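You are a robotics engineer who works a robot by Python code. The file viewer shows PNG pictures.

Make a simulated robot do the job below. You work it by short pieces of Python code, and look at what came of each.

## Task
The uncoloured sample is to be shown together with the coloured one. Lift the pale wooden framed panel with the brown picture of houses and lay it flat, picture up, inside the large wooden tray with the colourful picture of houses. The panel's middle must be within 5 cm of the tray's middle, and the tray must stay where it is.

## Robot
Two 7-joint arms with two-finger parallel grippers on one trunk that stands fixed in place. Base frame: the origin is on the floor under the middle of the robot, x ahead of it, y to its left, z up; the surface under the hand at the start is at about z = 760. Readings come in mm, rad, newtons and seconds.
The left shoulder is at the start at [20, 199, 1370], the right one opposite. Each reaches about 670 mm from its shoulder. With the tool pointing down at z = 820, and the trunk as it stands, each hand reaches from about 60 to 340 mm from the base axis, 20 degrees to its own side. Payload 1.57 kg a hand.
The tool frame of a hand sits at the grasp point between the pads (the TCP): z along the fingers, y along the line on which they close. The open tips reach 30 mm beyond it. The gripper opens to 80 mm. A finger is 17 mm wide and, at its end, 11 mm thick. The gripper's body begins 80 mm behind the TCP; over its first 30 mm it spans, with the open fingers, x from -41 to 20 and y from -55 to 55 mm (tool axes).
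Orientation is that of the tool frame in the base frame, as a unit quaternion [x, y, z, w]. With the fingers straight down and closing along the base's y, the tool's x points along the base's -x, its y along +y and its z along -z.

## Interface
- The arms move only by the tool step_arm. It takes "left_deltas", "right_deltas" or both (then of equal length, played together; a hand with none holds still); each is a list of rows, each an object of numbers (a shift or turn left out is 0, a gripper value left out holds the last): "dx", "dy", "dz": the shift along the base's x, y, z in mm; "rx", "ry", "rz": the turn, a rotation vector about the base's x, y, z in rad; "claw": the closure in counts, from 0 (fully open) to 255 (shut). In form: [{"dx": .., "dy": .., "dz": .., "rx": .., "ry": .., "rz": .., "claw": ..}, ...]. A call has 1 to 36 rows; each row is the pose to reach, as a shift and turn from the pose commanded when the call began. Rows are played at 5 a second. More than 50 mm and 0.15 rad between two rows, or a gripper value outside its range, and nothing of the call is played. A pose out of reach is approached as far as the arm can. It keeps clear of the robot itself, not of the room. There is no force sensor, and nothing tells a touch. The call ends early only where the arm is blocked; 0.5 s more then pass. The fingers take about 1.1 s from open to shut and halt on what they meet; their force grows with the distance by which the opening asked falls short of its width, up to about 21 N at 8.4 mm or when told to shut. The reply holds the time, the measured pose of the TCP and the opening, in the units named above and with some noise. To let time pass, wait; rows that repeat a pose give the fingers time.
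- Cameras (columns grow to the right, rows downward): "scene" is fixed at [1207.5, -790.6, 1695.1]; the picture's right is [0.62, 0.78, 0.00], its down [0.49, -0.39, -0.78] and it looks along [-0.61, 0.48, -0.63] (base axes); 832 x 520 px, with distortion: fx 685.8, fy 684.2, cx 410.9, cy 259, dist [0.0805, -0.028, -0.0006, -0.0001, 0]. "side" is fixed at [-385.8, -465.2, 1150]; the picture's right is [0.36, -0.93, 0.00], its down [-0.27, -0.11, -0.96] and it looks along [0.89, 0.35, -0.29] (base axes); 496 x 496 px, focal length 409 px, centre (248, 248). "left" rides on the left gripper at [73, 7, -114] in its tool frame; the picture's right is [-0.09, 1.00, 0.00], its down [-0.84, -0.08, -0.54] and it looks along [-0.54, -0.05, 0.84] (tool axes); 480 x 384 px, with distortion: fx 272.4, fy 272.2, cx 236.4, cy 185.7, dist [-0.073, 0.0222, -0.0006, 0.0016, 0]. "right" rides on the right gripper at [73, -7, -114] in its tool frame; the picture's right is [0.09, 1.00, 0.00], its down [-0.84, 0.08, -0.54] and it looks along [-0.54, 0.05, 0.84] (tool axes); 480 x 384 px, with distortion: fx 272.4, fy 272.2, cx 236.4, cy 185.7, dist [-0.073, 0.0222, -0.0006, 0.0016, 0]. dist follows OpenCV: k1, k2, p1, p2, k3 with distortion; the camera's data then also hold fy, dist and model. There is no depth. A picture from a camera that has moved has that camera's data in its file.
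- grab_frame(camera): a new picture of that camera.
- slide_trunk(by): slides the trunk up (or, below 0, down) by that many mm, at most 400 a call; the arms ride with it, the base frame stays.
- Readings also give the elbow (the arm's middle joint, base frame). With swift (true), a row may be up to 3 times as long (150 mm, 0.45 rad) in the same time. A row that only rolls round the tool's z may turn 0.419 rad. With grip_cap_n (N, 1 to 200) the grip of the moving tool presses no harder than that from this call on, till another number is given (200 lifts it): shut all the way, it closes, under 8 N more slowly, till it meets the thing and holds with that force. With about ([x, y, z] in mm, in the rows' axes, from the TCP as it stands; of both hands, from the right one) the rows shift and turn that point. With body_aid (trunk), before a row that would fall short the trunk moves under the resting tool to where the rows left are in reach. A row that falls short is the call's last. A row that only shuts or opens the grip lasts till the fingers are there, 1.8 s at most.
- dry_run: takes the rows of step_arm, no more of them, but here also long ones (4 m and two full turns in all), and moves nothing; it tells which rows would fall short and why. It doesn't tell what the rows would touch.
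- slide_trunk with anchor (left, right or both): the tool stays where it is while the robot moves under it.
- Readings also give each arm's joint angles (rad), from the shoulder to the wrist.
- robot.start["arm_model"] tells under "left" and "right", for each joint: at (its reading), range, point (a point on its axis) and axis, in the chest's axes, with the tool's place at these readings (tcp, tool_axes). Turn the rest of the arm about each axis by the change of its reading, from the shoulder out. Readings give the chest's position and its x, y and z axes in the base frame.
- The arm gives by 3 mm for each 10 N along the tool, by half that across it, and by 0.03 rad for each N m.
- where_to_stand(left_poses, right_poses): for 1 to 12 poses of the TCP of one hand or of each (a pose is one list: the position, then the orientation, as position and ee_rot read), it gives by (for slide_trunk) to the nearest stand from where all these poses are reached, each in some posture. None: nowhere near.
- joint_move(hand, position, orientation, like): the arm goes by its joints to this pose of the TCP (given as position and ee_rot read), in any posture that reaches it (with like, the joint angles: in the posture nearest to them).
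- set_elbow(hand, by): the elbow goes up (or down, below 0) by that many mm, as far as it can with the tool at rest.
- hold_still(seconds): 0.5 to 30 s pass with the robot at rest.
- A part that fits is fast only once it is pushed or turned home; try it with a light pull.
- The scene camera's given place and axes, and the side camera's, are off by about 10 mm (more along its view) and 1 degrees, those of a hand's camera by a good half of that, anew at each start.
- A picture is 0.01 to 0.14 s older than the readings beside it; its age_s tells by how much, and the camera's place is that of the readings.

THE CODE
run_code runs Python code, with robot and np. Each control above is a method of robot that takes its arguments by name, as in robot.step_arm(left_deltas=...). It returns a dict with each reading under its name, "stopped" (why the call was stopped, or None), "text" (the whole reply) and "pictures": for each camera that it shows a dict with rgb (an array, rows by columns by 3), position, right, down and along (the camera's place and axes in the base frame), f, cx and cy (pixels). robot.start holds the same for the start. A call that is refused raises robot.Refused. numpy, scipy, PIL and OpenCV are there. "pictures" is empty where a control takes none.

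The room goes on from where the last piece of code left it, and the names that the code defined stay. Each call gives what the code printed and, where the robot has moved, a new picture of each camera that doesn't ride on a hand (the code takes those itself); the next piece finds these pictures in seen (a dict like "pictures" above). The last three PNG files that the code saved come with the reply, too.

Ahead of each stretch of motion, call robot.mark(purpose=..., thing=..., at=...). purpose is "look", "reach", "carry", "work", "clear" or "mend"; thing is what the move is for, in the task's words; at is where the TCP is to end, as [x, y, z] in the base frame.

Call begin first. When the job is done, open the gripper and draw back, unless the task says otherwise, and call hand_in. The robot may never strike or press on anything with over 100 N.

Request:
begin()

```text
The code runs in /workdir/runs/start0.
time_s: 0.0
left_position: [393.2, 309.0, 1026.5]
left_ee_rot: [0.0, 1.0, 0.0, 0.0]
left_finger_gap: 80.1
left_joint angles: [0.791, 0.689, -0.71, 1.178, 0.934, -1.592, 0.223]
left_elbow: [173.3, 337.3, 1249.7]
right_position: [216.3, -273.8, 1027.0]
right_ee_rot: [0.0, 1.0, 0.001, 0.0]
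right_finger_gap: 79.7
right_joint angles: [-0.127, 0.951, -0.202, 2.241, 0.881, -1.705, 0.644]
right_elbow: [29.2, -390.8, 1224.6]
trunk travel left (down, up): [-745.0, 495.0]
chest position: [0.1, 0.0, 1371.2]
chest axes: [[1.0, 0.0, 0.0], [0.0, 1.0, 0.0], [0.0, 0.0, 1.0]]
at 0 s; pictures: scene, side
```

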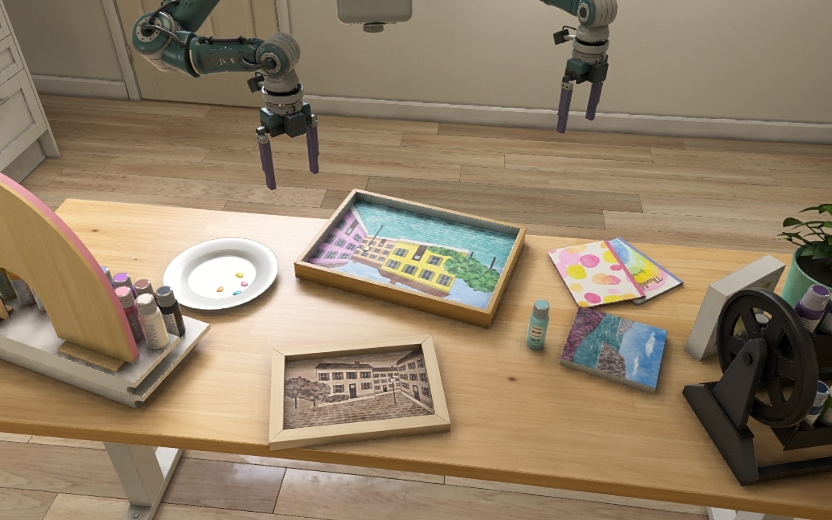

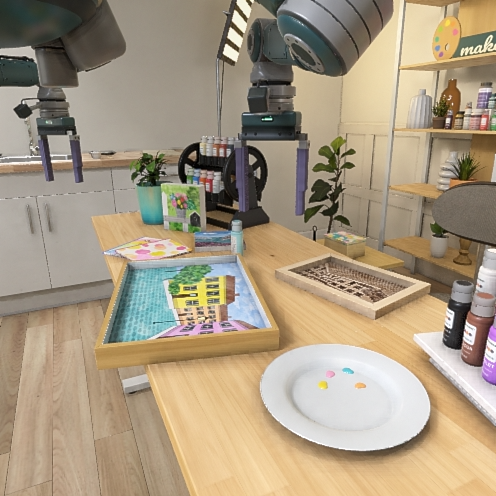

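```python
import cv2
from PIL import Image
print(robot.start.keys())
P={}
for c in ['scene','side','left','right']:
    r=robot.grab_frame(camera=c)
    p=r['pictures'][c]; P[c]=p
    print(c,{k:v for k,v in p.items() if k!='rgb'})
    Image.fromarray(p['rgb']).save(f'{c}0.png')
print(robot.start['arm_model'])
def crop(p,box,s,name):
    im=Image.fromarray(p['rgb']).crop(box); im=im.resize((im.width*s,im.height*s),Image.BICUBIC); im.save(name)
crop(P['scene'],(250,170,550,470),4,'a.png')
im=np.hstack([P['left']['rgb'],P['right']['rgb']]); Image.fromarray(im).resize((1920,768),Image.BICUBIC).save('b.png')
crop(P['side'],(80,220,450,390),4,'c.png')
```

```text
dict_keys(['stopped', 'text', 'time_s', 'left_position', 'left_ee_rot', 'left_finger_gap', 'left_joint angles', 'left_elbow', 'right_position', 'right_ee_rot', 'right_finger_gap', 'right_joint angles', 'right_elbow', 'trunk travel left (down, up)', 'chest position', 'chest axes', 'pictures', 'arm_model'])
scene {'position': array([1207.5, -790.6, 1695.1]), 'right': array([0.6249, 0.7807, 0.    ]), 'down': array([ 0.4932, -0.3948, -0.7751]), 'along': array([-0.6052,  0.4844, -0.6318]), 'f': 685.8, 'cx': 410.9, 'cy': 259.0, 'fy': 684.2, 'dist': array([ 0.0805, -0.028 , -0.0006, -0.0001,  0.    ]), 'model': 'radial', 'age_s': 0.088}
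side {'position': array([-385.8, -465.2, 1150. ]), 'right': array([ 0.3613, -0.9324,  0.    ]), 'down': array([-0.2746, -0.1064, -0.9556]), 'along': array([ 0.8911,  0.3453, -0.2945]), 'f': 408.8, 'cx': 248.0, 'cy': 248.0, 'age_s': 0.129}
left {'position': array([ 321.1,  315.7, 1140.7]), 'right': array([0.0926, 0.9957, 0.0011]), 'down': array([ 0.8365, -0.0783,  0.5425]), 'along': array([ 0.5402, -0.0493, -0.84  ]), 'f': 272.4, 'cx': 236.4, 'cy': 185.7, 'fy': 272.2, 'dist': array([-0.073 ,  0.0222, -0.0006,  0.0016,  0.    ]), 'model': 'radial', 'age_s': 0.016}
right {'position': array([ 142.9, -282. , 1141.5]), 'right': array([-9.260e-02,  9.957e-01,  4.000e-04]), 'down': array([0.8367, 0.0776, 0.5423]), 'along': array([ 0.5399,  0.0506, -0.8402]), 'f': 272.4, 'cx': 236.4, 'cy': 185.7, 'fy': 272.2, 'dist': array([-0.073 ,  0.0222, -0.0006,  0.0016,  0.    ]), 'model': 'radial', 'age_s': 0.04}
{'left': {'at': [0.79098, 0.69028, -0.71087, 1.1788, 0.93305, -1.59157, 0.22358], 'range': [[-1.15192, 2.96706], [-0.40143, 2.56563], [-2.56563, 2.56563], [0.03491, 2.51327], [-2.86234, 2.86234], [-2.00713, 2.00713], [-3.00197, 3.00197]], 'point': [[20.0, 137.8, 0.0], [20.0, 198.9, 0.0], [59.3, 244.6, -38.9], [172.8, 338.1, -123.2], [246.7, 342.8, -137.4], [393.1, 309.6, -134.2], [393.1, 309.5, -189.2]], 'axis': [[0.0, -1.0, 0.0], [0.7032, 0.0, 0.711], [-0.5482, -0.6367, 0.5422], [-0.1158, -0.5843, -0.8032], [-0.9749, 0.2218, -0.0208], [-0.2218, -0.9751, 0.0], [-0.0001, 0.0, 1.0]], 'slides': [False, False, False, False, False, False, False], 'tcp': [393.1, 309.5, -344.2], 'tool_axes': [[-1.0, 0.0002, -0.0001], [0.0002, 1.0, 0.0], [0.0001, 0.0, -1.0]]}, 'right': {'at': [-0.12811, 0.95051, -0.20176, 2.24048, 0.88104, -1.70449, 0.6442], 'range': [[-1.15192, 2.96706], [-0.40143, 2.56563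], [-2.56563, 2.56563], [0.03491, 2.51327], [-2.86234, 2.86234], [-2.00713, 2.00713], [-3.00197, 3.00197]], 'point': [[20.0, -137.8, 0.0], [20.0, -198.9, 0.0], [14.7, -257.3, -41.4], [27.1, -390.5, -145.4], [97.0, -363.2, -152.5], [215.9, -273.7, -132.6], [215.9, -273.7, -187.6]], 'axis': [[0.0, -1.0, 0.0], [-0.9918, 0.0, 0.1278], [-0.0743, -0.8137, -0.5765], [0.3007, -0.5695, 0.765], [0.7916, 0.5964, 0.1328], [0.6017, -0.7987, 0.0007], [0.0, -0.0009, -1.0]], 'slides': [False, False, False, False, False, False, False], 'tcp': [215.9, -273.8, -342.6], 'tool_axes': [[-1.0, -0.0013, 0.0], [-0.0013, 1.0, -0.0009], [0.0, -0.0009, -1.0]]}}
at 0 s; pictures: a.png, b.png, c.png
```

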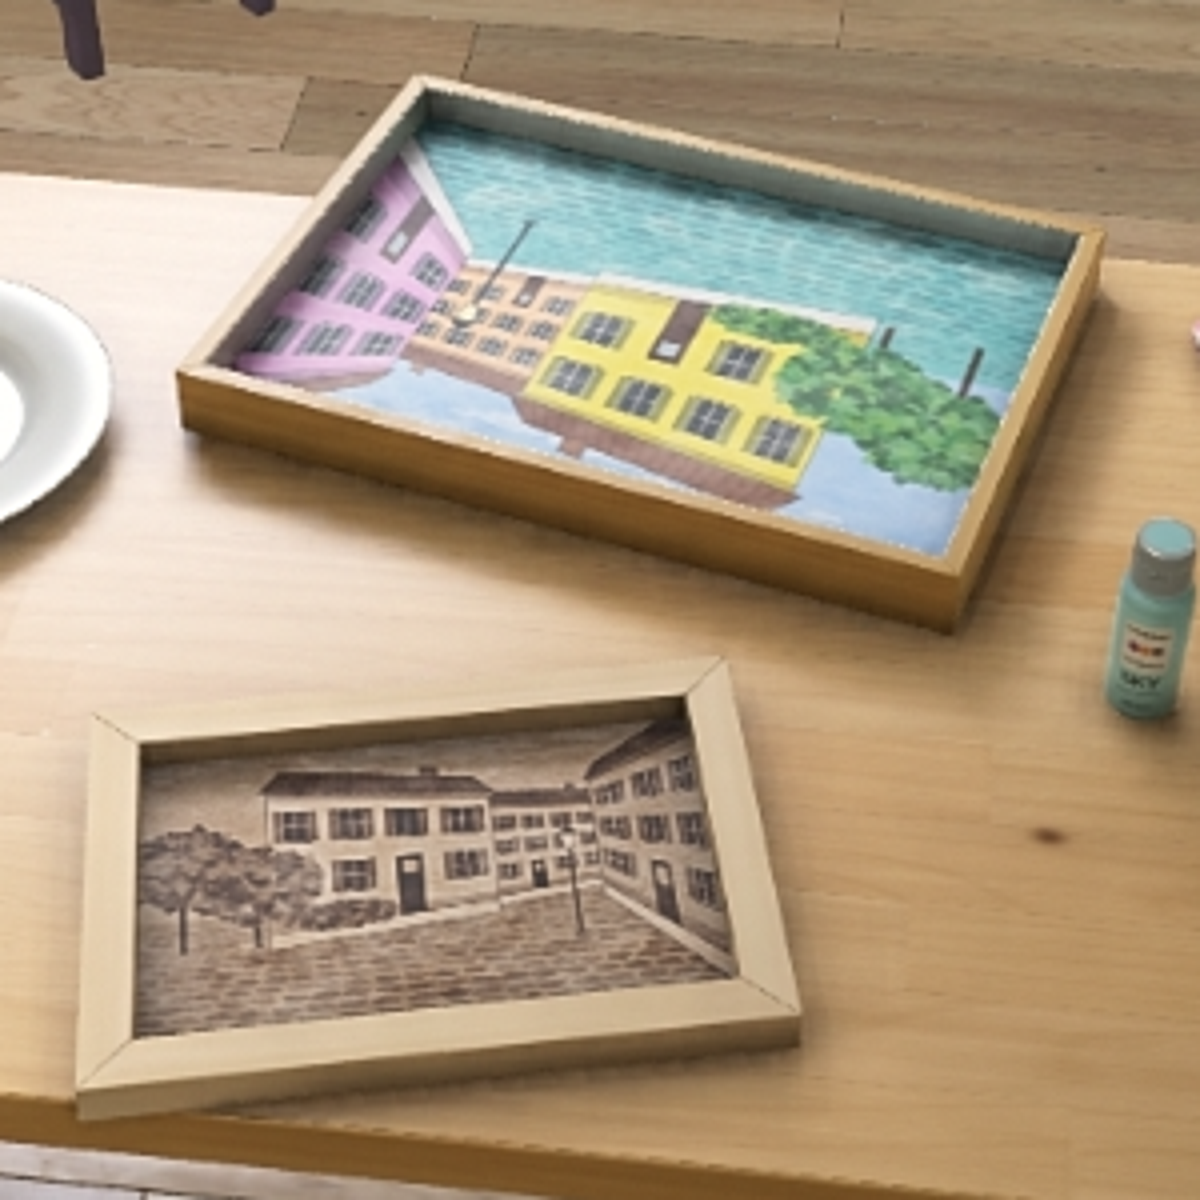

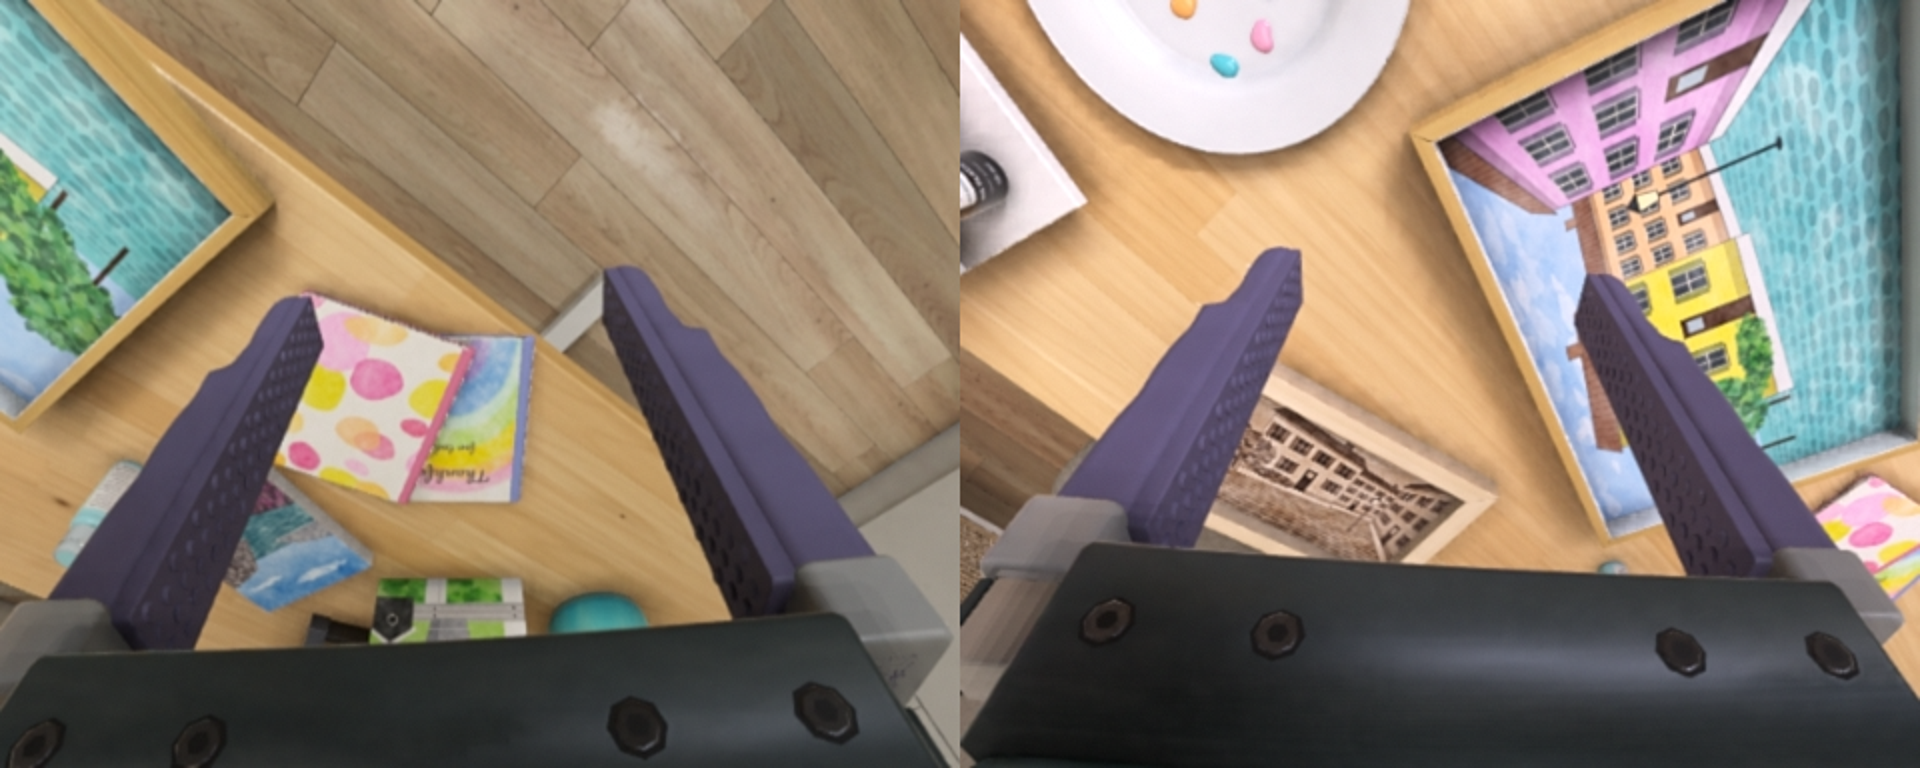

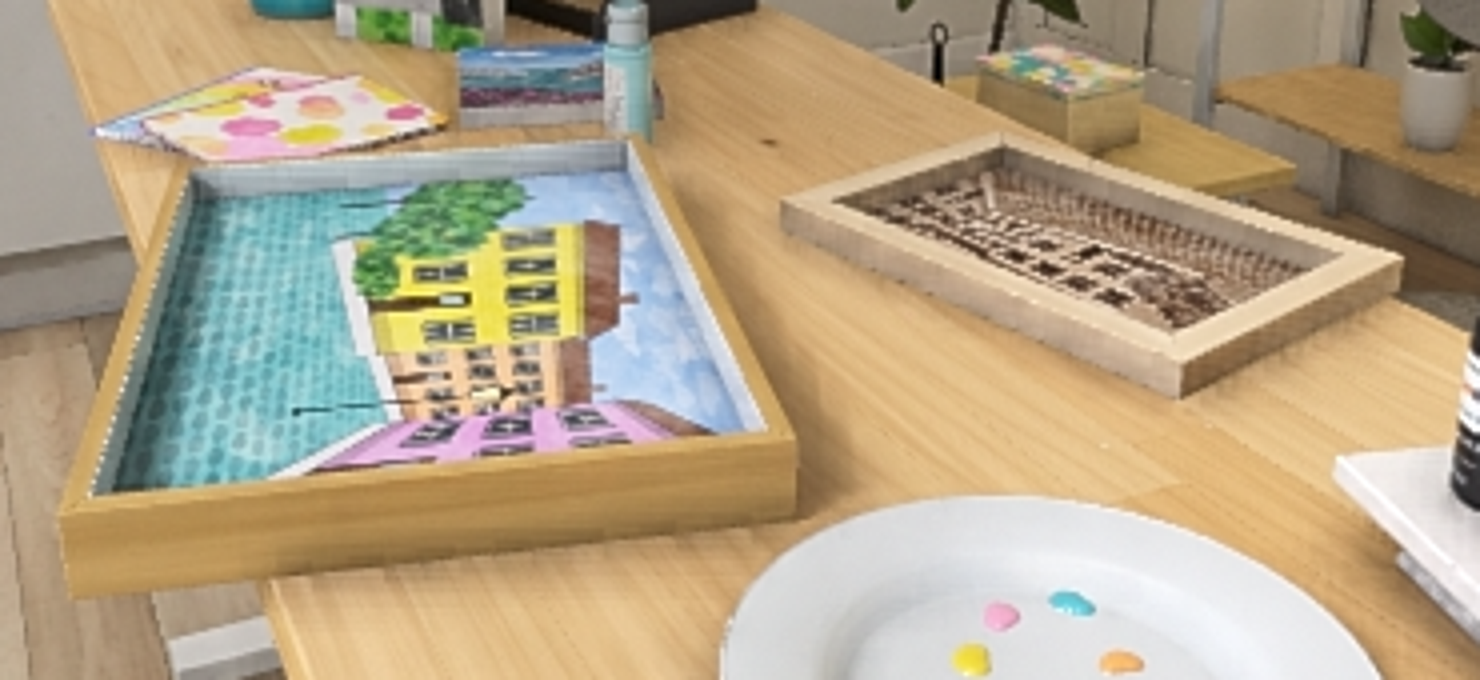

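```python
from scipy.spatial.transform import Rotation as Rot
from scipy.optimize import least_squares
def Kd(p):
    K=np.array([[p['f'],0,p['cx']],[0,p.get('fy',p['f']),p['cy']],[0,0,1.]]); d=np.array(p.get('dist',np.zeros(5)),float); return K,d
def Rm(p):
    R=np.array([p['right'],p['down'],p['along']]).T
    u,_,v=np.linalg.svd(R); return u@v
def ray(p,uv):
    K,d=Kd(p); n=cv2.undistortPoints(np.array([[uv]],float),K,d)[0,0]
    v=Rm(p)@np.array([n[0],n[1],1]); return v/np.linalg.norm(v)
def proj(p,X):
    K,d=Kd(p); X=np.atleast_2d(X).astype(float); Y=(X-p['position'])@Rm(p)
    return cv2.projectPoints(Y,np.zeros(3),np.zeros(3),K,d)[0][:,0]
def onz(p,uv,z):
    v=ray(p,uv); return p['position']+v*(z-p['position'][2])/v[2]
def tri(obs):
    A=np.zeros((3,3));b=np.zeros(3)
    for p,uv in obs:
        v=ray(p,uv);M=np.eye(3)-np.outer(v,v);A+=M;b+=M@p['position']
    X=np.linalg.solve(A,b); return X,[np.round(proj(p,X)[0]-uv,1) for p,uv in obs]
sc=lambda x,y:(250+x/4-.5,170+y/4-.5)
sd=lambda x,y:(80+x/4-.5,220+y/4-.5)
lf=lambda x,y:(x/2-.5,y/2-.5)
rt=lambda x,y:(x/2-480-.5,y/2-.5)
O={'A':{'scene':sc(95,712),'side':sd(1183,364)},
'B':{'scene':sc(724,657),'side':sd(781,200),'right':rt(1497,495)},
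'C':{'scene':sc(801,1015),'side':sd(1003,133)},
'D':{'scene':sc(77,1090),'side':sd(1402,256)},
'Ai':{'scene':sc(139,743),'side':sd(1172,335)},
'Bi':{'scene':sc(686,696),'side':sd(830,199),'right':rt(1464,501)},
'Ci':{'scene':sc(740,978),'side':sd(1003,146)},
'Di':{'scene':sc(133,1038),'side':sd(1345,254)},
'Ab':{'side':sd(1181,399)},'Bb':{'side':sd(781,233)},
'Cb':{'scene':sc(801,1044)},'Db':{'scene':sc(79,1119),'side':sd(1400,290)},
'T1':{'scene':sc(418,75),'side':sd(60,515)},
'T2':{'scene':sc(1103,232),'side':sd(182,163),'left':lf(272,204)},
'T3':{'scene':sc(958,576),'side':sd(640,135),'left':lf(18,432)},
'T4':{'scene':sc(178,372),'side':sd(796,438),'right':rt(1411,133)},
'T4b':{'scene':sc(183,428),'side':sd(796,515)},
'T3b':{'scene':sc(954,634)},'T1b':{'side':sd(70,598)}}
for k,o in O.items():
    if len(o)>1:
        X,e=tri([(P[c],uv) for c,uv in o.items()]); print(k,X.round(1),e)
```

```text
A [ 385.6 -441.1  794.2] [array([ 3.5, -2.4]), array([3.6, 1.7])]
B [ 518.9 -189.3  784.6] [array([ 1.3, -6.1]), array([1.5, 7.4]), array([-1. ,  7.1])]
C [ 707.  -298.6  796.3] [array([ 5.5, -5.9]), array([4. , 2.5])]
D [ 563.2 -547.1  799.7] [array([ 5.3, -3.1]), array([4.2, 1.3])]
Ai [ 414.8 -434.4  795.3] [array([ 4.1, -2.9]), array([4.1, 1.9])]
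Bi [ 528.2 -219.1  785.8] [array([ 1.7, -6.3]), array([1.9, 7.5]), array([-0.8,  7. ])]
Ci [ 677.5 -304.8  796.2] [array([ 5.8, -6.2]), array([4.4, 2.7])]
Di [ 554.8 -517.4  799.3] [array([ 5.3, -3.3]), array([4.2, 1.5])]
Db [ 561.4 -548.2  779.9] [array([ 5.1, -3. ]), array([4.1, 1.3])]
T1 [ 58.1 -38.8 804.6] [array([ 1.3, -2.5]), array([3., 3.])]
T2 [410.1 175.4 802. ] [array([ 1.8, -5.8]), array([0.4, 5.9]), array([-2.9,  6.7])]
T3 [563.5 -82.7 808.4] [array([ 1.7, -6.7]), array([3.3, 4.2]), array([1.7, 2.5])]
T4 [ 204.6 -292.8  807.5] [array([ 0.8, -5.1]), array([0.8, 6.4]), array([-2.7,  7.8])]
T4b [ 215.7 -295.8  772.4] [array([ 2.9, -2.7]), array([3.9, 2.7])]
at 0 s; pictures: none, as the robot has not moved
```

```python
from PIL import ImageDraw
def tile(items,name,s=8,h=30,cols=4):
    W=2*h*s; rows=(len(items)+cols-1)//cols
    out=Image.new('RGB',(W*cols,W*rows))
    for i,(p,uv,lab) in enumerate(items):
        x0=int(round(uv[0]))-h;y0=int(round(uv[1]))-h
        im=Image.fromarray(p['rgb']).crop((x0,y0,x0+2*h,y0+2*h)).resize((W,W),Image.BICUBIC)
        d=ImageDraw.Draw(im); cx=(uv[0]-x0+.5)*s; cy=(uv[1]-y0+.5)*s
        d.ellipse((cx-2,cy-2,cx+2,cy+2),fill='red'); d.text((4,4),f'{lab} x0={x0} y0={y0}',fill='red')
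        out.paste(im,((i%cols)*W,(i//cols)*W))
    out.save(name)
tips={'R-':[216.1,-273.8-45.5,997],'R+':[216.1,-273.8+45.5,997],'L-':[393.2,309.3-45.5,996.7],'L+':[393.2,309.3+45.5,996.7]}
it=[]
for c in ['scene','side']:
    for k,X in tips.items():
        uv=proj(P[c],X)[0]; print(c,k,uv); it.append((P[c],uv,c+k))
tile(it,'a.png',s=8,h=25)
crop(P['scene'],(150,220,310,330),8,'b.png')
crop(P['scene'],(490,220,700,400),6,'c.png')
```

```text
scene R- [274.40759373 186.48663723]
scene R+ [316.34759444 170.23232006]
scene L- [561.10601775 127.11028362]
scene L+ [589.96580436 114.08706301]
side R- [300.69242099 225.61409101]
side R+ [245.89297133 220.70613432]
side L- [ 83.70696977 188.19204918]
side L+ [ 54.82992932 186.15857612]
at 0 s; pictures: a.png, b.png, c.png
```

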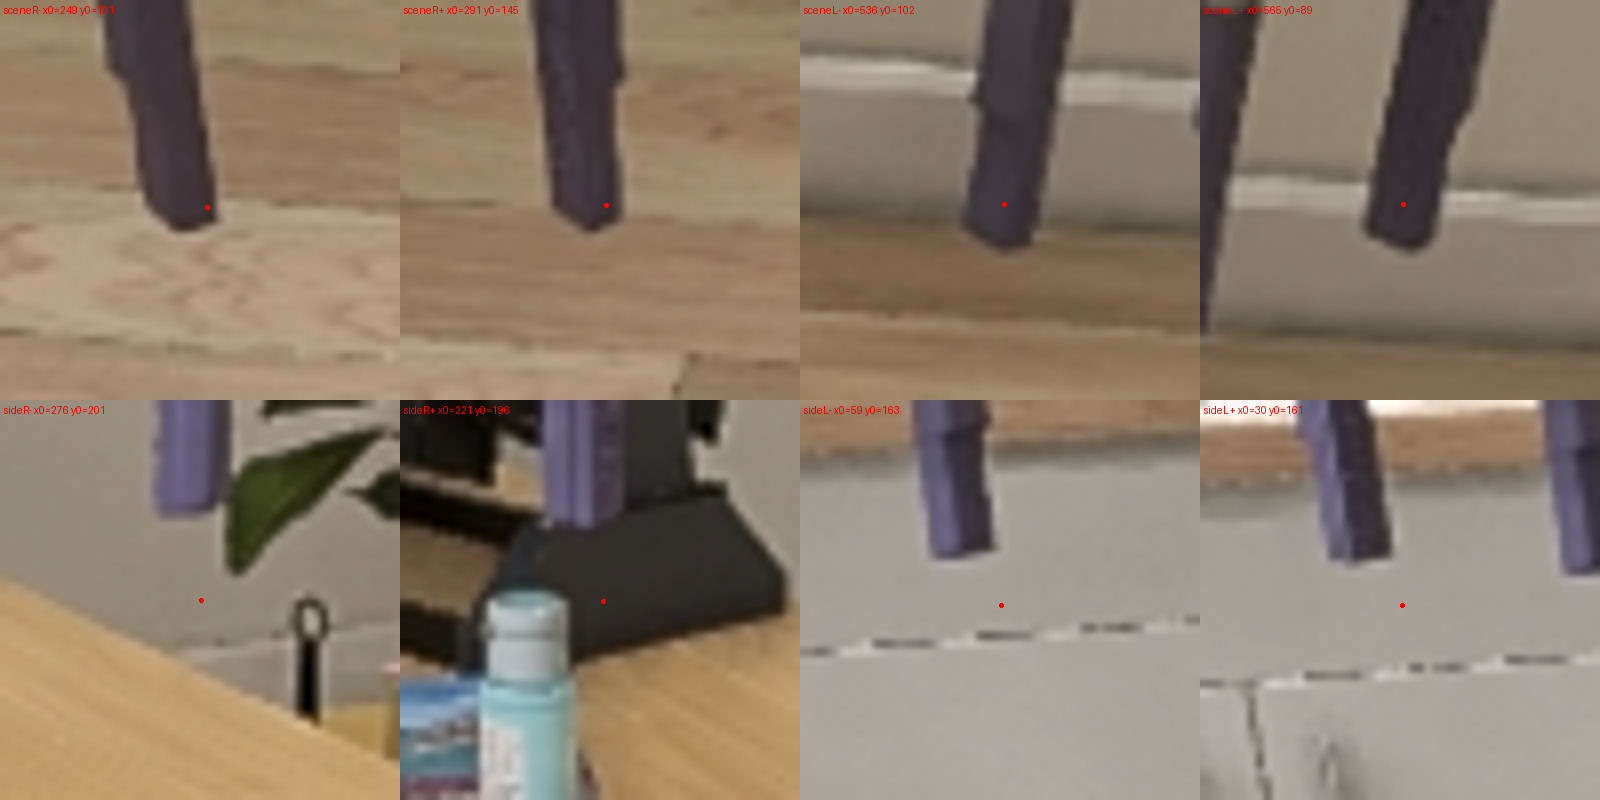

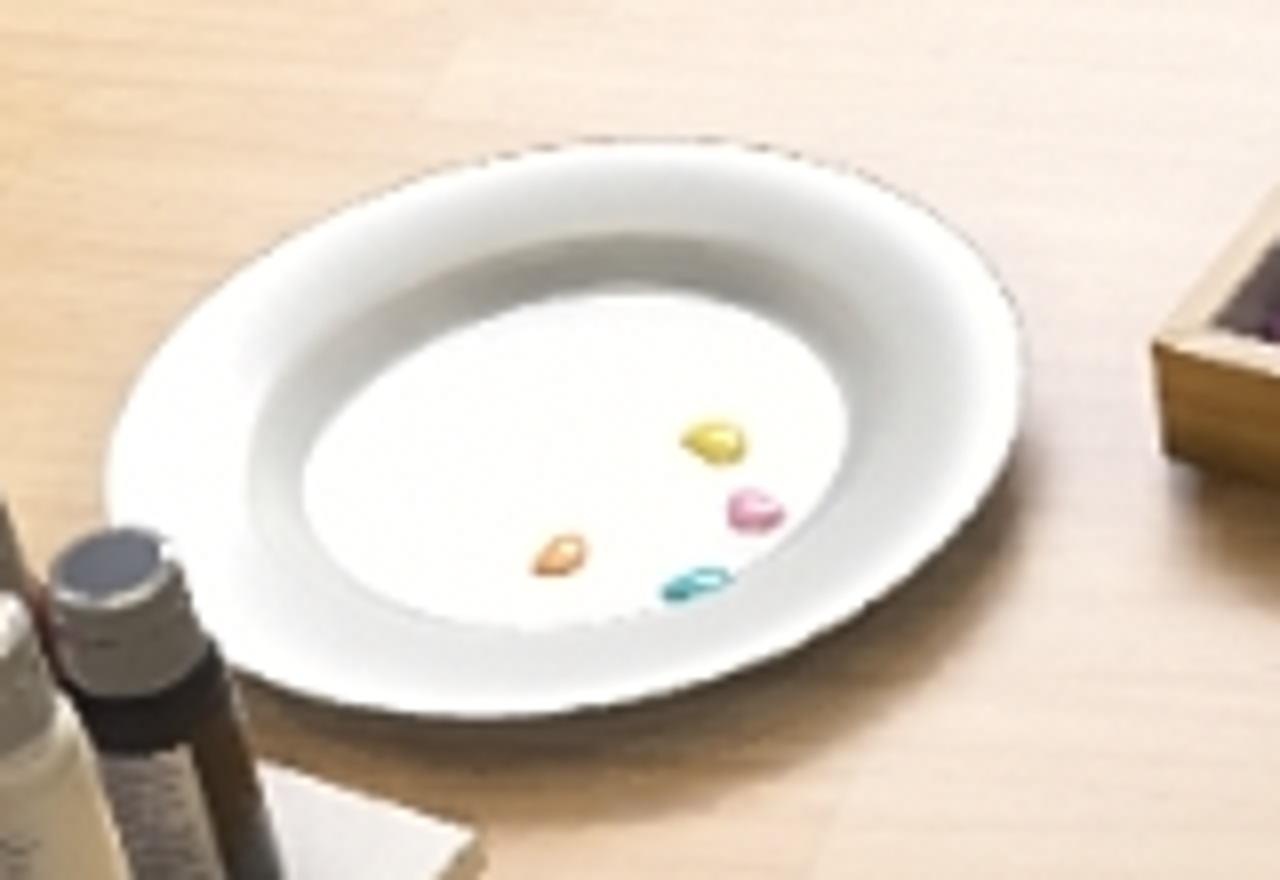

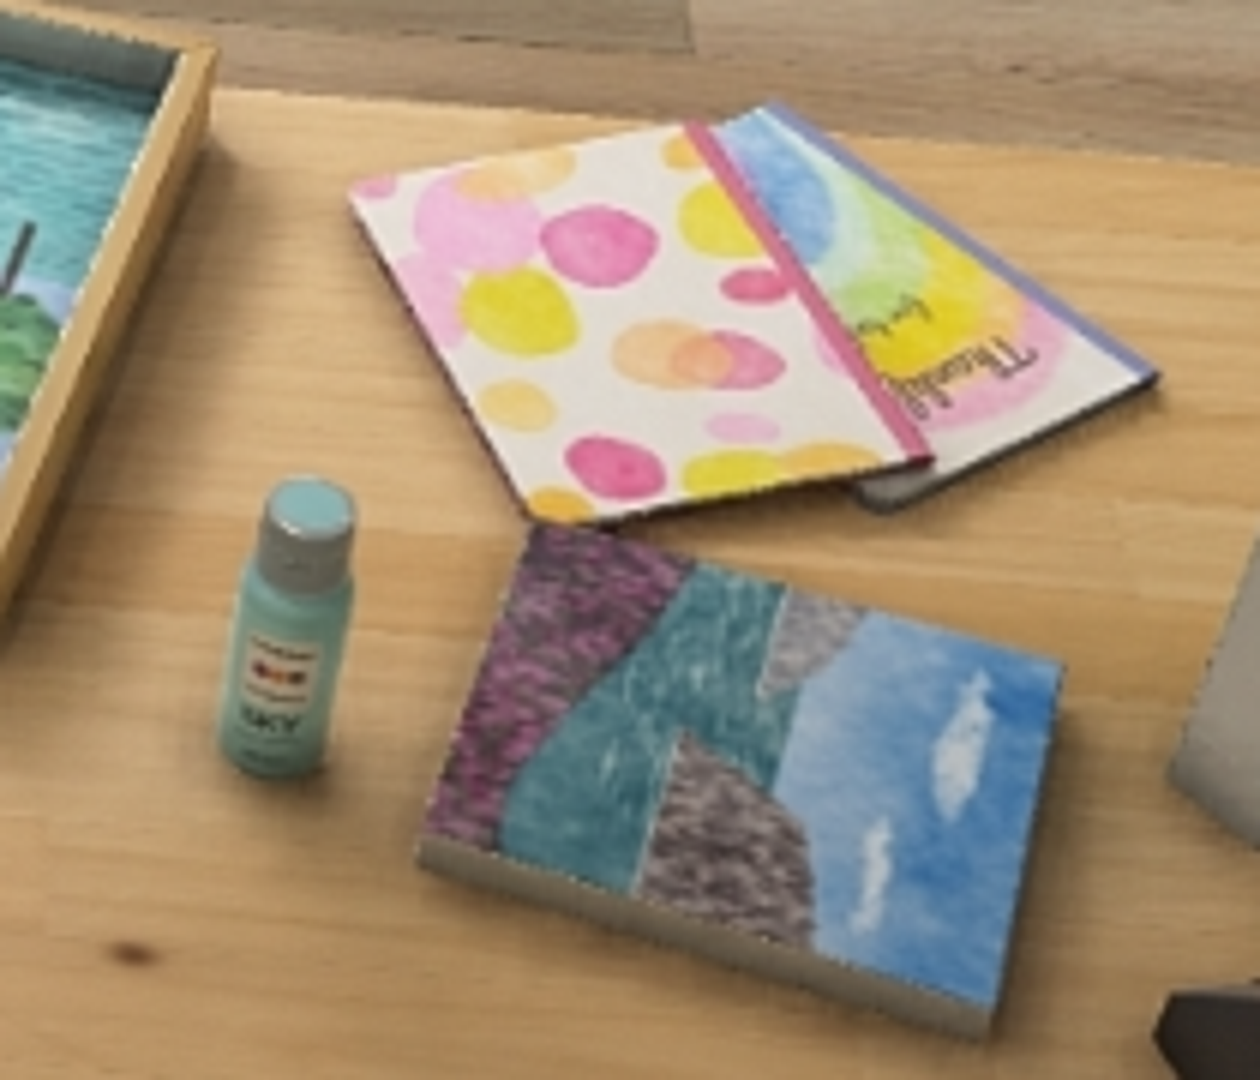

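```python
tl=lambda x0,y0,x,y:(x0+(x%400)/8-.5,y0+(y%400)/8-.5)
tipobs=[('scene','R-',tl(249,161,181,213)),('scene','R+',tl(291,145,587,213)),('scene','L-',tl(536,102,999,233)),('scene','L+',tl(565,89,1401,236)),
('side','R-',tl(276,201,188,510)),('side','R+',tl(221,196,583,520)),('side','L-',tl(59,163,962,551)),('side','L+',tl(30,161,1360,557))]
s2=lambda x,y:(150+x/8-.5,220+y/8-.5)
s3=lambda x,y:(490+x/6-.5,220+y/6-.5)
F={'pink':{'scene':s2(754,511),'side':sd(1001,616),'right':rt(1262,36)},
'teal':{'scene':s2(697,585),'side':sd(1072,603),'right':rt(1224,65)},
'orange':{'scene':s2(560,556),'side':sd(1121,662),'right':rt(1183,6)},
'yellow':{'scene':s2(715,442),'side':sd(971,660)},
'knot':{'scene':s3(130,953),'side':sd(769,142),'left':lf(61,501)},
'spot':{'scene':s3(599,246),'side':sd(250,127),'left':lf(377,380)},
'spot2':{'scene':s3(616,467),'left':lf(304,456)},
'card':{'scene':s3(1160,376),'left':lf(521,501)},
'card2':{'scene':s3(772,100),'left':lf(535,337),'side':sd(90,133)},
'canv':{'scene':s3(1063,665),'left':lf(372,563)},
'lamp':{'scene':sc(465,314),'side':sd(488,395),'right':rt(1643,201)},
'lampfoot':{'scene':sc(529,224),'side':sd(297,411),'right':rt(1779,144)},
'door':{'scene':sc(667,349),'side':sd(453,299),'right':rt(1694,325)},
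'white':{'scene':s2(482,831),'side':sd(1336,459),'right':rt(1086,202)},
}
cams=['scene','side','left','right']
def adj(p,d):
    R=Rot.from_rotvec(d[3:]).as_matrix()@Rm(p); q=dict(p); q['position']=p['position']+d[:3]; q['right'],q['down'],q['along']=R.T; return q
def boxpts(b,zt):
    # b: cx,cy,yaw,L,W,h,rim
    u=np.array([np.cos(b[2]),np.sin(b[2]),0]); v=np.array([-u[1],u[0],0]); c=np.array([b[0],b[1],zt])
    out=[]
    for su,sv in [(-1,1),(1,1),(1,-1),(-1,-1)]:
        o=c+su*b[3]/2*u+sv*b[4]/2*v
        out.append((o+[0,0,b[5]],c+su*(b[3]/2-b[6])*u+sv*(b[4]/2-b[6])*v+[0,0,b[5]],o))
    return out
def model(x):
    M={}
    for n,q in zip('ABCD',boxpts(x[25:32],x[24])): M[n],M[n+'i'],M[n+'b']=q
    for n,q in zip(['T1','T2','T3','T4'],boxpts(x[32:39],x[24])): M[n],M[n+'i'],M[n+'b']=q
    return M
O['T1i']={'scene':sc(428,89),'side':sd(90,496)}
O['T2i']={'scene':sc(1078,235),'side':sd(191,170),'left':lf(233,216)}
O['T3i']={'scene':sc(944,558),'side':sd(627,141)}
O['T4i']={'scene':sc(205,361),'side':sd(768,431),'right':rt(1437,143)}
fk=list(F)
x0=np.r_[np.zeros(24),760,545,-370,1.08,285,205,20,22,310,-60,0.54,410,295,35,10,np.concatenate([tri([(P[c],uv) for c,uv in F[k].items()])[0] for k in fk])]
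def res(x,show=False):
    C={c:adj(P[c],x[6*i:6*i+6]) for i,c in enumerate(cams)}
    r=[]
    for i,c in enumerate(cams):
        s=1 if i<2 else .55
        r+=list(x[6*i:6*i+3]/(8*s))+list(x[6*i+3:6*i+6]/(0.014*s))
    r.append((x[24]-760)/10)
    M=model(x)
    for j,k in enumerate(fk): M[k]=x[39+3*j:42+3*j]
    for k,o in {**O,**F}.items():
        for c,uv in o.items():
            e=proj(C[c],M[k])[0]-uv; r+=list(e/.6)
            if show and np.abs(e).max()>1: print(k,c,e.round(1))
    r.append((M['knot'][2]-x[24])/.5)
    for c,k,uv in tipobs:
        e=proj(C[c],tips[k])[0]-uv; r+=list(e/.8)
        if show: print(k,c,e.round(1))
    return np.array(r)
S=least_squares(res,x0,loss='soft_l1',x_scale='jac'); x=S.x; res(x,True)
np.set_printoptions(suppress=True,precision=3,linewidth=150)
print(x[:24].reshape(4,6)); print('table',x[24]); print('panel',x[25:32]); print('tray',x[32:39])
for j,k in enumerate(fk): print(k,x[39+3*j:42+3*j])
C={c:adj(P[c],x[6*i:6*i+6]) for i,c in enumerate(cams)}; M=model(x)
print({k:M[k].round(1) for k in ['A','B','C','D','T1','T2','T3','T4']})
print(np.sqrt(np.diag(np.linalg.inv(S.jac.T@S.jac)))[24:39])
```

```text
T2 side [-1.6  0.7]
T2 left [-6.6  6.4]
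T4b side [-0.4  1.1]
T2i left [ 0.5 -1.3]
T4i side [-1.1 -0.4]
white right [-1.3  0.2]
R- scene [ 0.5 -0.1]
R+ scene [0.2 0. ]
L- scene [-0.   0.2]
L+ scene [-0.2  0. ]
R- side [ 0.  -0.1]
R+ side [ 0.1 -0.2]
L- side [0.1 0.3]
L+ side [0.1 0. ]
[[ -6.016   5.059  -0.42    0.009  -0.007   0.004]
 [  4.596   2.05  -10.675   0.008   0.015  -0.009]
 [  3.771   0.618  -7.145   0.005  -0.001   0.005]
 [  5.58    0.241   2.666  -0.001  -0.013   0.   ]]
table 760.4733032473864
panel [ 537.077 -364.574    1.03   290.352  204.257   19.477   21.805]
tray [310.679 -57.564   0.537 414.432 296.182  38.169  11.031]
pink [ 165.207 -386.311  762.848]
teal [ 182.799 -410.976  763.211]
orange [ 152.309 -432.813  763.021]
yellow [ 134.779 -380.581  762.542]
knot [ 681.625 -131.135  760.34 ]
spot [557.065 221.396 774.059]
spot2 [634.533 139.677 769.448]
card [713.461 329.579 763.786]
card2 [534.347 347.874 765.035]
canv [782.019 173.389 773.391]
lamp [ 238.528 -131.923  777.711]
lampfoot [192.756 -54.729 778.231]
door [327.814 -64.445 778.526]
white [ 266.784 -501.807  797.038]
{'A': array([ 374.8, -436.4,  779.9]), 'B': array([ 524.3, -187.5,  779.9]), 'C': array([ 699.4, -292.7,  779.9]), 'D': array([ 549.9, -541.6,  779.9]), 'T1': array([ 56.9, -36.2, 798.6]), 'T2': array([413.1, 175.6, 798.6]), 'T3': array([564.5, -78.9, 798.6]), 'T4': array([ 208.3, -290.8,  798.6])}
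[1.062 1.638 1.296 0.003 1.033 1.011 0.727 0.439 1.064 0.835 0.003 1.452 1.123 0.724 0.504]
at 0 s; pictures: none, as the robot has not moved
```

```python
for z in [800,1000,1100,1150,1200,1250]:
    print(z,proj(C['scene'],[0,0,z]),proj(C['side'],[0,0,z]))
crop(P['scene'],(100,0,450,200),4,'a.png')
crop(P['side'],(0,0,420,230),3,'b.png')
u=np.array([np.cos(x[27]),np.sin(x[27]),0]); v=np.array([-u[1],u[0],0]); pc=np.array([x[25],x[26],0])
g=pc+v*(x[29]/2-x[31]/2); g[2]=798; print(g,u,v)
def quat(yv,zv=(0,0,-1)):
    zv=np.array(zv,float); zv/=np.linalg.norm(zv); yv=np.array(yv,float); yv=yv-zv*(yv@zv); yv/=np.linalg.norm(yv)
    return Rot.from_matrix(np.array([np.cross(yv,zv),yv,zv]).T).as_quat()
for s in [1,-1]:
    r=robot.where_to_stand(right_poses=[list(g)+list(quat(s*v))]); print(s,r['text'])
for nm,uv in [('near edge',[(66,199),(320,218),(620,240),(790,250)]),('far edge',[(0,428),(270,445),(600,484),(831,505)])]:
    print(nm,[onz(C['scene'],q,760.5).round(0) for q in uv])
```

```text
800 [[352.724 172.648]] [[ 47.295 362.397]]
1000 [[348.798  96.286]] [[ 22.612 230.911]]
1100 [[346.522  52.841]] [[  8.047 153.321]]
1150 [[345.292  29.559]] [[  0.087 110.923]]
1200 [[343.994   5.125]] [[-8.38  65.815]]
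1250 [[342.622 -20.555]] [[-17.407  17.729]]
[ 458.872 -317.604  798.   ] [0.515 0.857 0.   ] [-0.857  0.515  0.   ]
1 by: None
-1 by: None
near edge [array([-358., -566.,  760.]), array([  63., -138.,  760.]), array([542., 346., 760.]), array([787., 606., 760.])]
far edge [array([ 245., -856.,  760.]), array([ 543., -537.,  760.]), array([ 914., -175.,  760.]), array([1140.,   69.,  760.])]
at 0 s; pictures: scene, side, a.png, b.png
```

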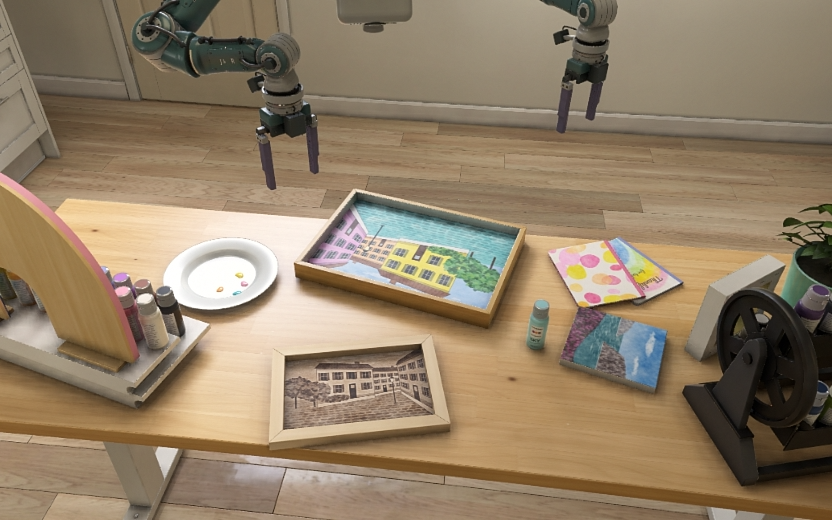

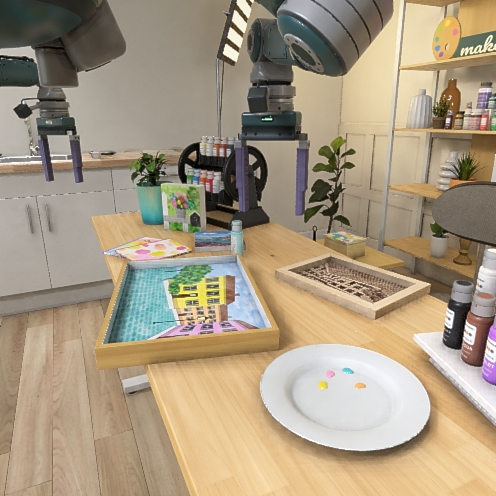

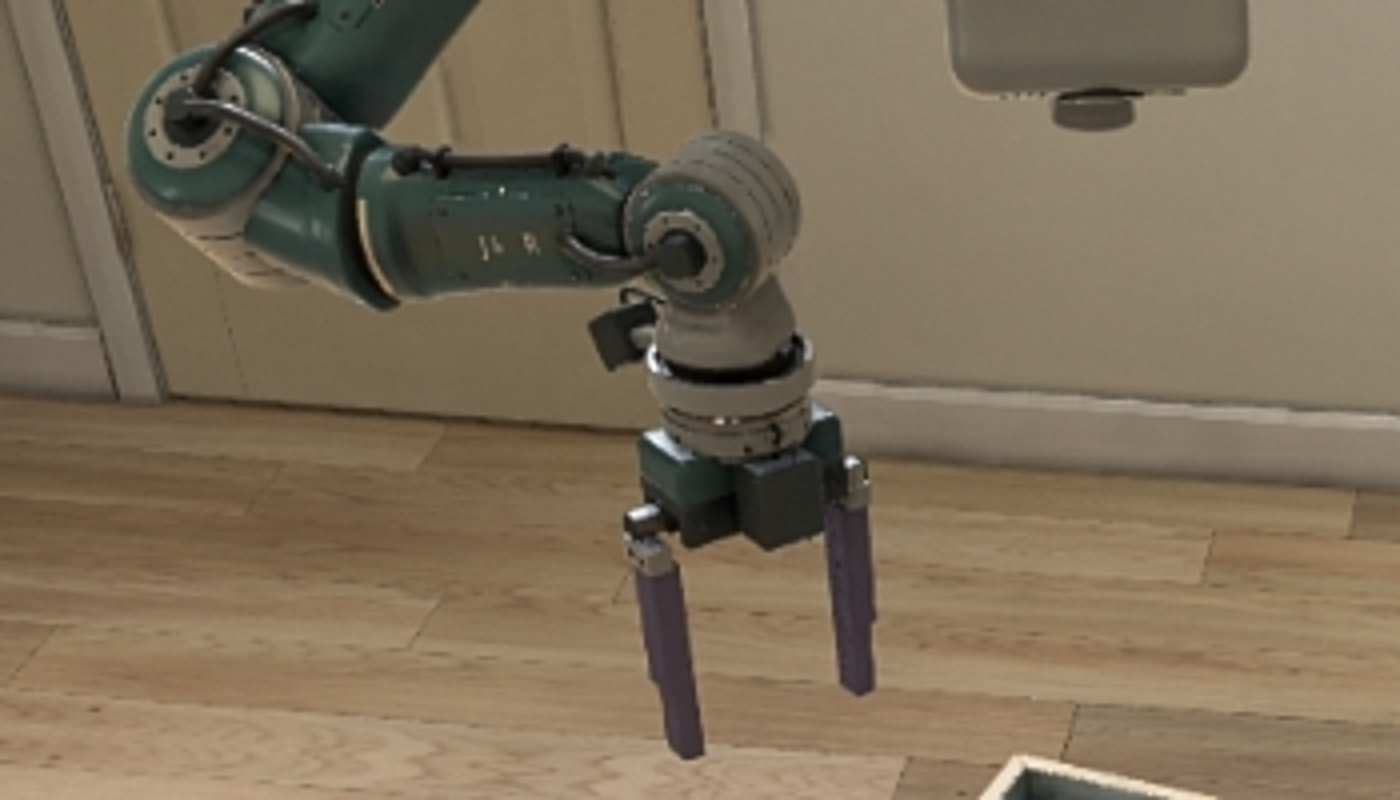

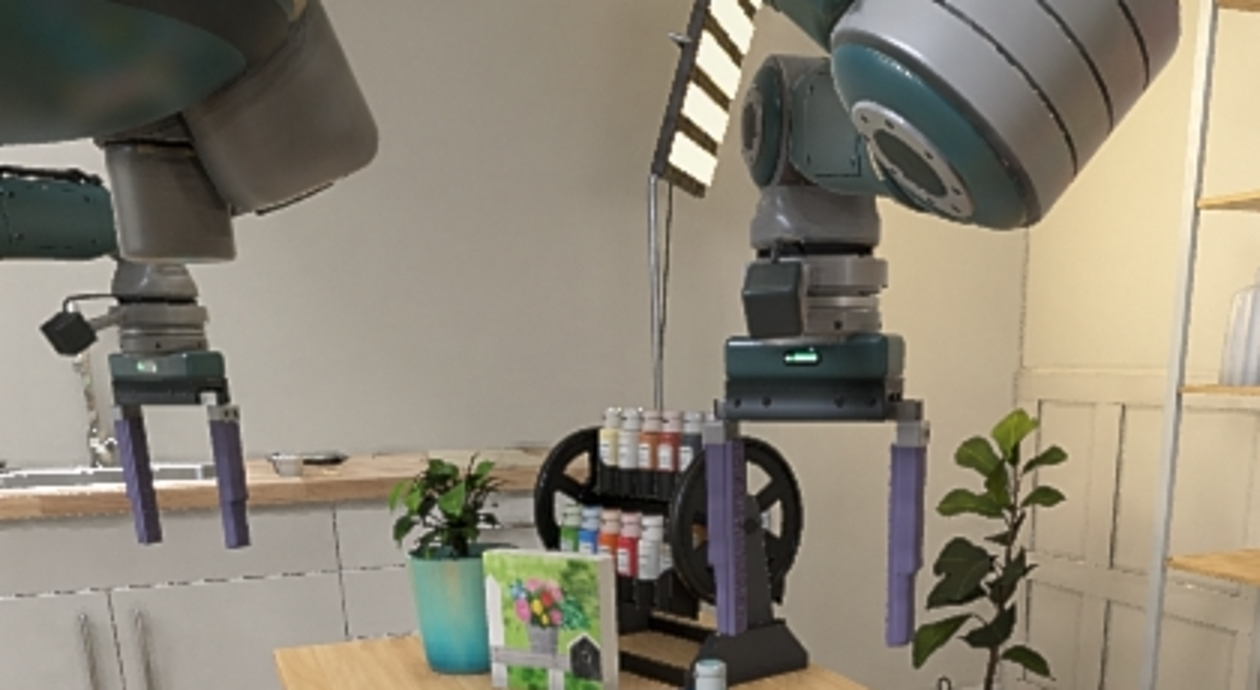

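```python
AM=robot.start['arm_model']
def fk_(hand,q,chest=np.array([0,0,1371.])):
    m=AM[hand]; R=np.eye(3); t=np.zeros(3); pts=[]
    for i in range(7):
        a=np.array(m['axis'][i]); a=a/np.linalg.norm(a); p=np.array(m['point'][i])
        pts.append(R@p+t+chest)
        Ri=Rot.from_rotvec(a*(q[i]-m['at'][i])).as_matrix()
        t=t+R@(p-Ri@p); R=R@Ri
    Rt=R@np.array(m['tool_axes']).T
    return R@np.array(m['tcp'])+t+chest,Rt,np.array(pts)
for q4 in [0.035,0.1,0.2,0.3,0.4,0.5,0.7,1.0]:
    q=np.array(AM['right']['at']);q[3]=q4
    p,R,pts=fk_('right',q); print(q4,np.linalg.norm(pts[5]-pts[1]))
print('trunk knob',tri([(C['scene'],(100+1093/4,122/4)),(C['side'],(172/3,260/3))]))
for nm,zv in [('0',(0,0,-1))]+[(f'v{a}',-v*np.sin(np.radians(a))+np.array([0,0,-np.cos(np.radians(a))])) for a in (5,10,15,20,30)]+[(f'u{a}',u*np.sin(np.radians(a))+np.array([0,0,-np.cos(np.radians(a))])) for a in (10,20,30,45)]:
    zv=np.array(zv,float); tip=np.array([g[0],g[1],768.]); tcp=tip-30*zv; w=tcp-210*zv
    print(nm,'wrist',w.round(0),'dist',np.hypot(w[0]-20,w[1]+199).round(0),[robot.where_to_stand(right_poses=[list(tcp)+list(quat(s*v,zv))])['text'] for s in (1,-1)])
```

```text
0.035 460.8667187615619
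0.1 462.06705504164285
0.2 462.9620039666147
0.3 462.70158896484105
0.4 461.2864639841465
0.5 458.72018277276084
0.7 450.1628083231205
1.0 428.94717040636107
trunk knob (array([  98.975,    1.176, 1180.75 ]), [array([-0. , -1.3]), array([0.9, 1.7])])
0 wrist [ 459. -318. 1008.] dist 455.0 ['by: None', 'by: None']
v5 wrist [ 441. -307. 1007.] dist 435.0 ['by: -300.0', 'by: -300.0']
v10 wrist [ 423. -296. 1004.] dist 415.0 ['by: -300.0', 'by: -300.0']
v15 wrist [ 406. -286. 1000.] dist 395.0 ['by: -400.0', 'by: -400.0']
v20 wrist [ 389. -275.  994.] dist 376.0 ['by: -400.0', 'by: -400.0']
v30 wrist [ 356. -256.  976.] dist 341.0 ['by: -300.0', 'by: -300.0']
u10 wrist [ 437. -353. 1004.] dist 445.0 ['by: None', 'by: None']
u20 wrist [ 417. -388.  994.] dist 439.0 ['by: None', 'by: None']
u30 wrist [ 397. -420.  976.] dist 437.0 ['by: -400.0', 'by: -400.0']
u45 wrist [ 371. -463.  938.] dist 440.0 ['by: None', 'by: None']
at 0 s; pictures: scene, side
```

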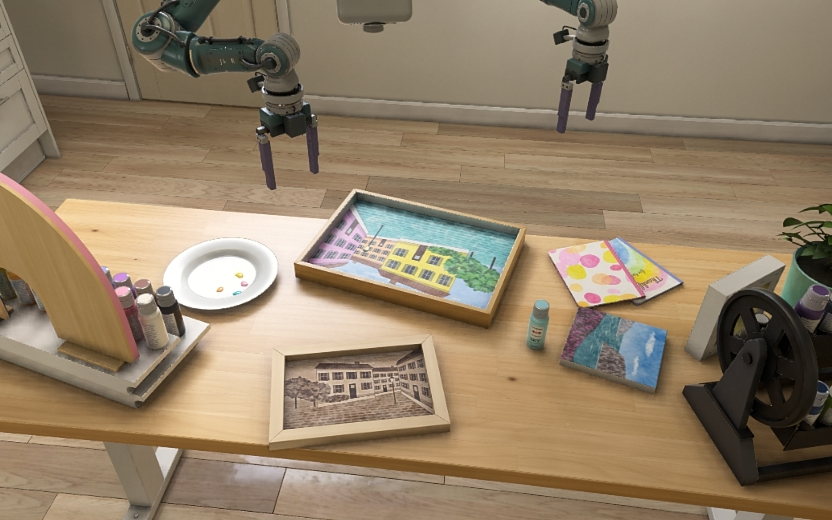

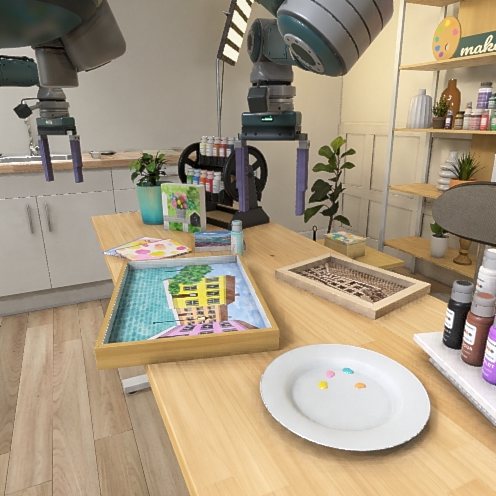

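```python
def overlay(p,segs,box,s,name):
    im=Image.fromarray(p['rgb']).crop(box); im=im.resize((im.width*s,im.height*s),Image.BICUBIC); d=ImageDraw.Draw(im)
    for a,b,col in segs:
        uv=(proj(p,np.linspace(a,b,20))-np.array(box[:2])+.5)*s
        d.line([tuple(q) for q in uv],fill=col,width=1)
    im.save(name)
# depth of recess from brightness profile down the inner walls
from scipy.ndimage import map_coordinates
def prof(p,a,b,zs):
    G=p['rgb'].astype(float); out=[]
    for z in zs:
        X=np.linspace(a,b,120)[12:-12].copy(); X[:,2]=z; uv=proj(p,X)
        out.append([map_coordinates(G[...,k],[uv[:,1],uv[:,0]],order=1).mean() for k in range(3)])
    return np.array(out)
zs=np.arange(784,754,-1.)
a=prof(C['scene'],M['Ai'],M['Bi'],zs); b=prof(C['side'],M['Ci'],M['Di'],zs); c_=prof(C['side'],M['Bi'],M['Ci'],zs)
for z,i,j,k in zip(zs,a,b,c_): print(z,i.round(0),j.round(0),k.round(0))
def st(): return robot.grab_frame(camera='right')
def rows_to(p0,R0,way,claw=None):
    out=[]
    for i,(p,R) in enumerate(way):
        d=np.array(p)-p0; rv=(R*R0.inv()).as_rotvec()
        r=dict(dx=float(d[0]),dy=float(d[1]),dz=float(d[2]),rx=float(rv[0]),ry=float(rv[1]),rz=float(rv[2]))
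        if claw is not None: r['claw']=float(claw[i] if np.ndim(claw) else claw)
        out.append(r)
    return out
def pose(vv,lean,tip):
    zv=-vv*np.sin(np.radians(lean))+np.array([0,0,-np.cos(np.radians(lean))])
    return np.array(tip)-30*zv,Rot.from_quat(quat(vv,zv))
p0=np.array([216.1,-273.8,1027.5]); R0=Rot.from_quat([0,1,0,0])
v2=np.array([-np.sin(x[34]),np.cos(x[34]),0]); tc=np.array([x[32],x[33],0]); g2=tc+v2*(x[29]/2-x[31]/2); print(g2)
for lean,by in [(5,-230),(6,-230),(7,-230),(6,-260)]:
    pg,Rg=pose(v,lean,[g[0],g[1],766-by])
    pp,Rp=pose(v2,lean,[g2[0],g2[1],784-by-90])
    way=[(pg+[0,0,45],Rg),(pg,Rg),(pp+[0,0,72],Rp),(pp,Rp)]
    print(lean,by,robot.dry_run(right_deltas=rows_to(p0,R0,way))['text'])
```

```text
784.0 [231. 210. 182.] [222. 199. 166.] [218. 196. 165.]
783.0 [228. 206. 178.] [221. 198. 167.] [213. 191. 161.]
782.0 [214. 193. 164.] [217. 194. 164.] [200. 178. 149.]
781.0 [187. 165. 137.] [204. 182. 153.] [179. 157. 128.]
780.0 [151. 129. 102.] [184. 163. 135.] [154. 133. 105.]
779.0 [121.  99.  72.] [166. 145. 119.] [135. 114.  87.]
778.0 [104.  82.  55.] [156. 135. 111.] [125. 103.  78.]
777.0 [96. 75. 49.] [152. 131. 109.] [120.  99.  74.]
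776.0 [94. 73. 48.] [151. 131. 109.] [119.  97.  74.]
775.0 [93. 73. 49.] [151. 131. 111.] [119.  98.  75.]
774.0 [92. 72. 48.] [151. 132. 112.] [120.  99.  77.]
773.0 [91. 71. 48.] [152. 133. 114.] [121. 100.  78.]
772.0 [89. 70. 47.] [153. 134. 115.] [122. 101.  79.]
771.0 [87. 68. 47.] [153. 134. 115.] [122. 102.  80.]
770.0 [85. 67. 46.] [153. 134. 115.] [122. 101.  80.]
769.0 [83. 65. 44.] [151. 132. 114.] [121. 100.  80.]
768.0 [79. 62. 43.] [149. 130. 113.] [120. 100.  79.]
767.0 [77. 60. 41.] [147. 128. 110.] [121. 100.  80.]
766.0 [76. 59. 42.] [142. 122. 105.] [122. 101.  82.]
765.0 [79. 63. 46.] [135. 115.  97.] [122. 102.  82.]
764.0 [84. 69. 53.] [129. 108.  90.] [124. 103.  84.]
763.0 [91. 75. 60.] [123. 101.  83.] [127. 106.  87.]
762.0 [95. 80. 65.] [122.  99.  80.] [132. 110.  91.]
761.0 [99. 83. 69.] [125. 101.  82.] [137. 115.  95.]
760.0 [102.  86.  72.] [130. 106.  86.] [144. 122. 102.]
759.0 [105.  88.  74.] [134. 109.  89.] [153. 131. 111.]
758.0 [107.  90.  76.] [139. 113.  93.] [163. 141. 120.]
757.0 [108.  91.  77.] [143. 117.  96.] [167. 145. 123.]
756.0 [110.  92.  77.] [145. 118.  97.] [163. 141. 119.]
755.0 [111.  94.  79.] [147. 120.  99.] [154. 131. 110.]
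[264.043  20.841   0.   ]
5 -230 every row is in reach
6 -230 every row is in reach
7 -230 every row is in reach
6 -260 every row is in reach
at 0 s; pictures: scene, side
```

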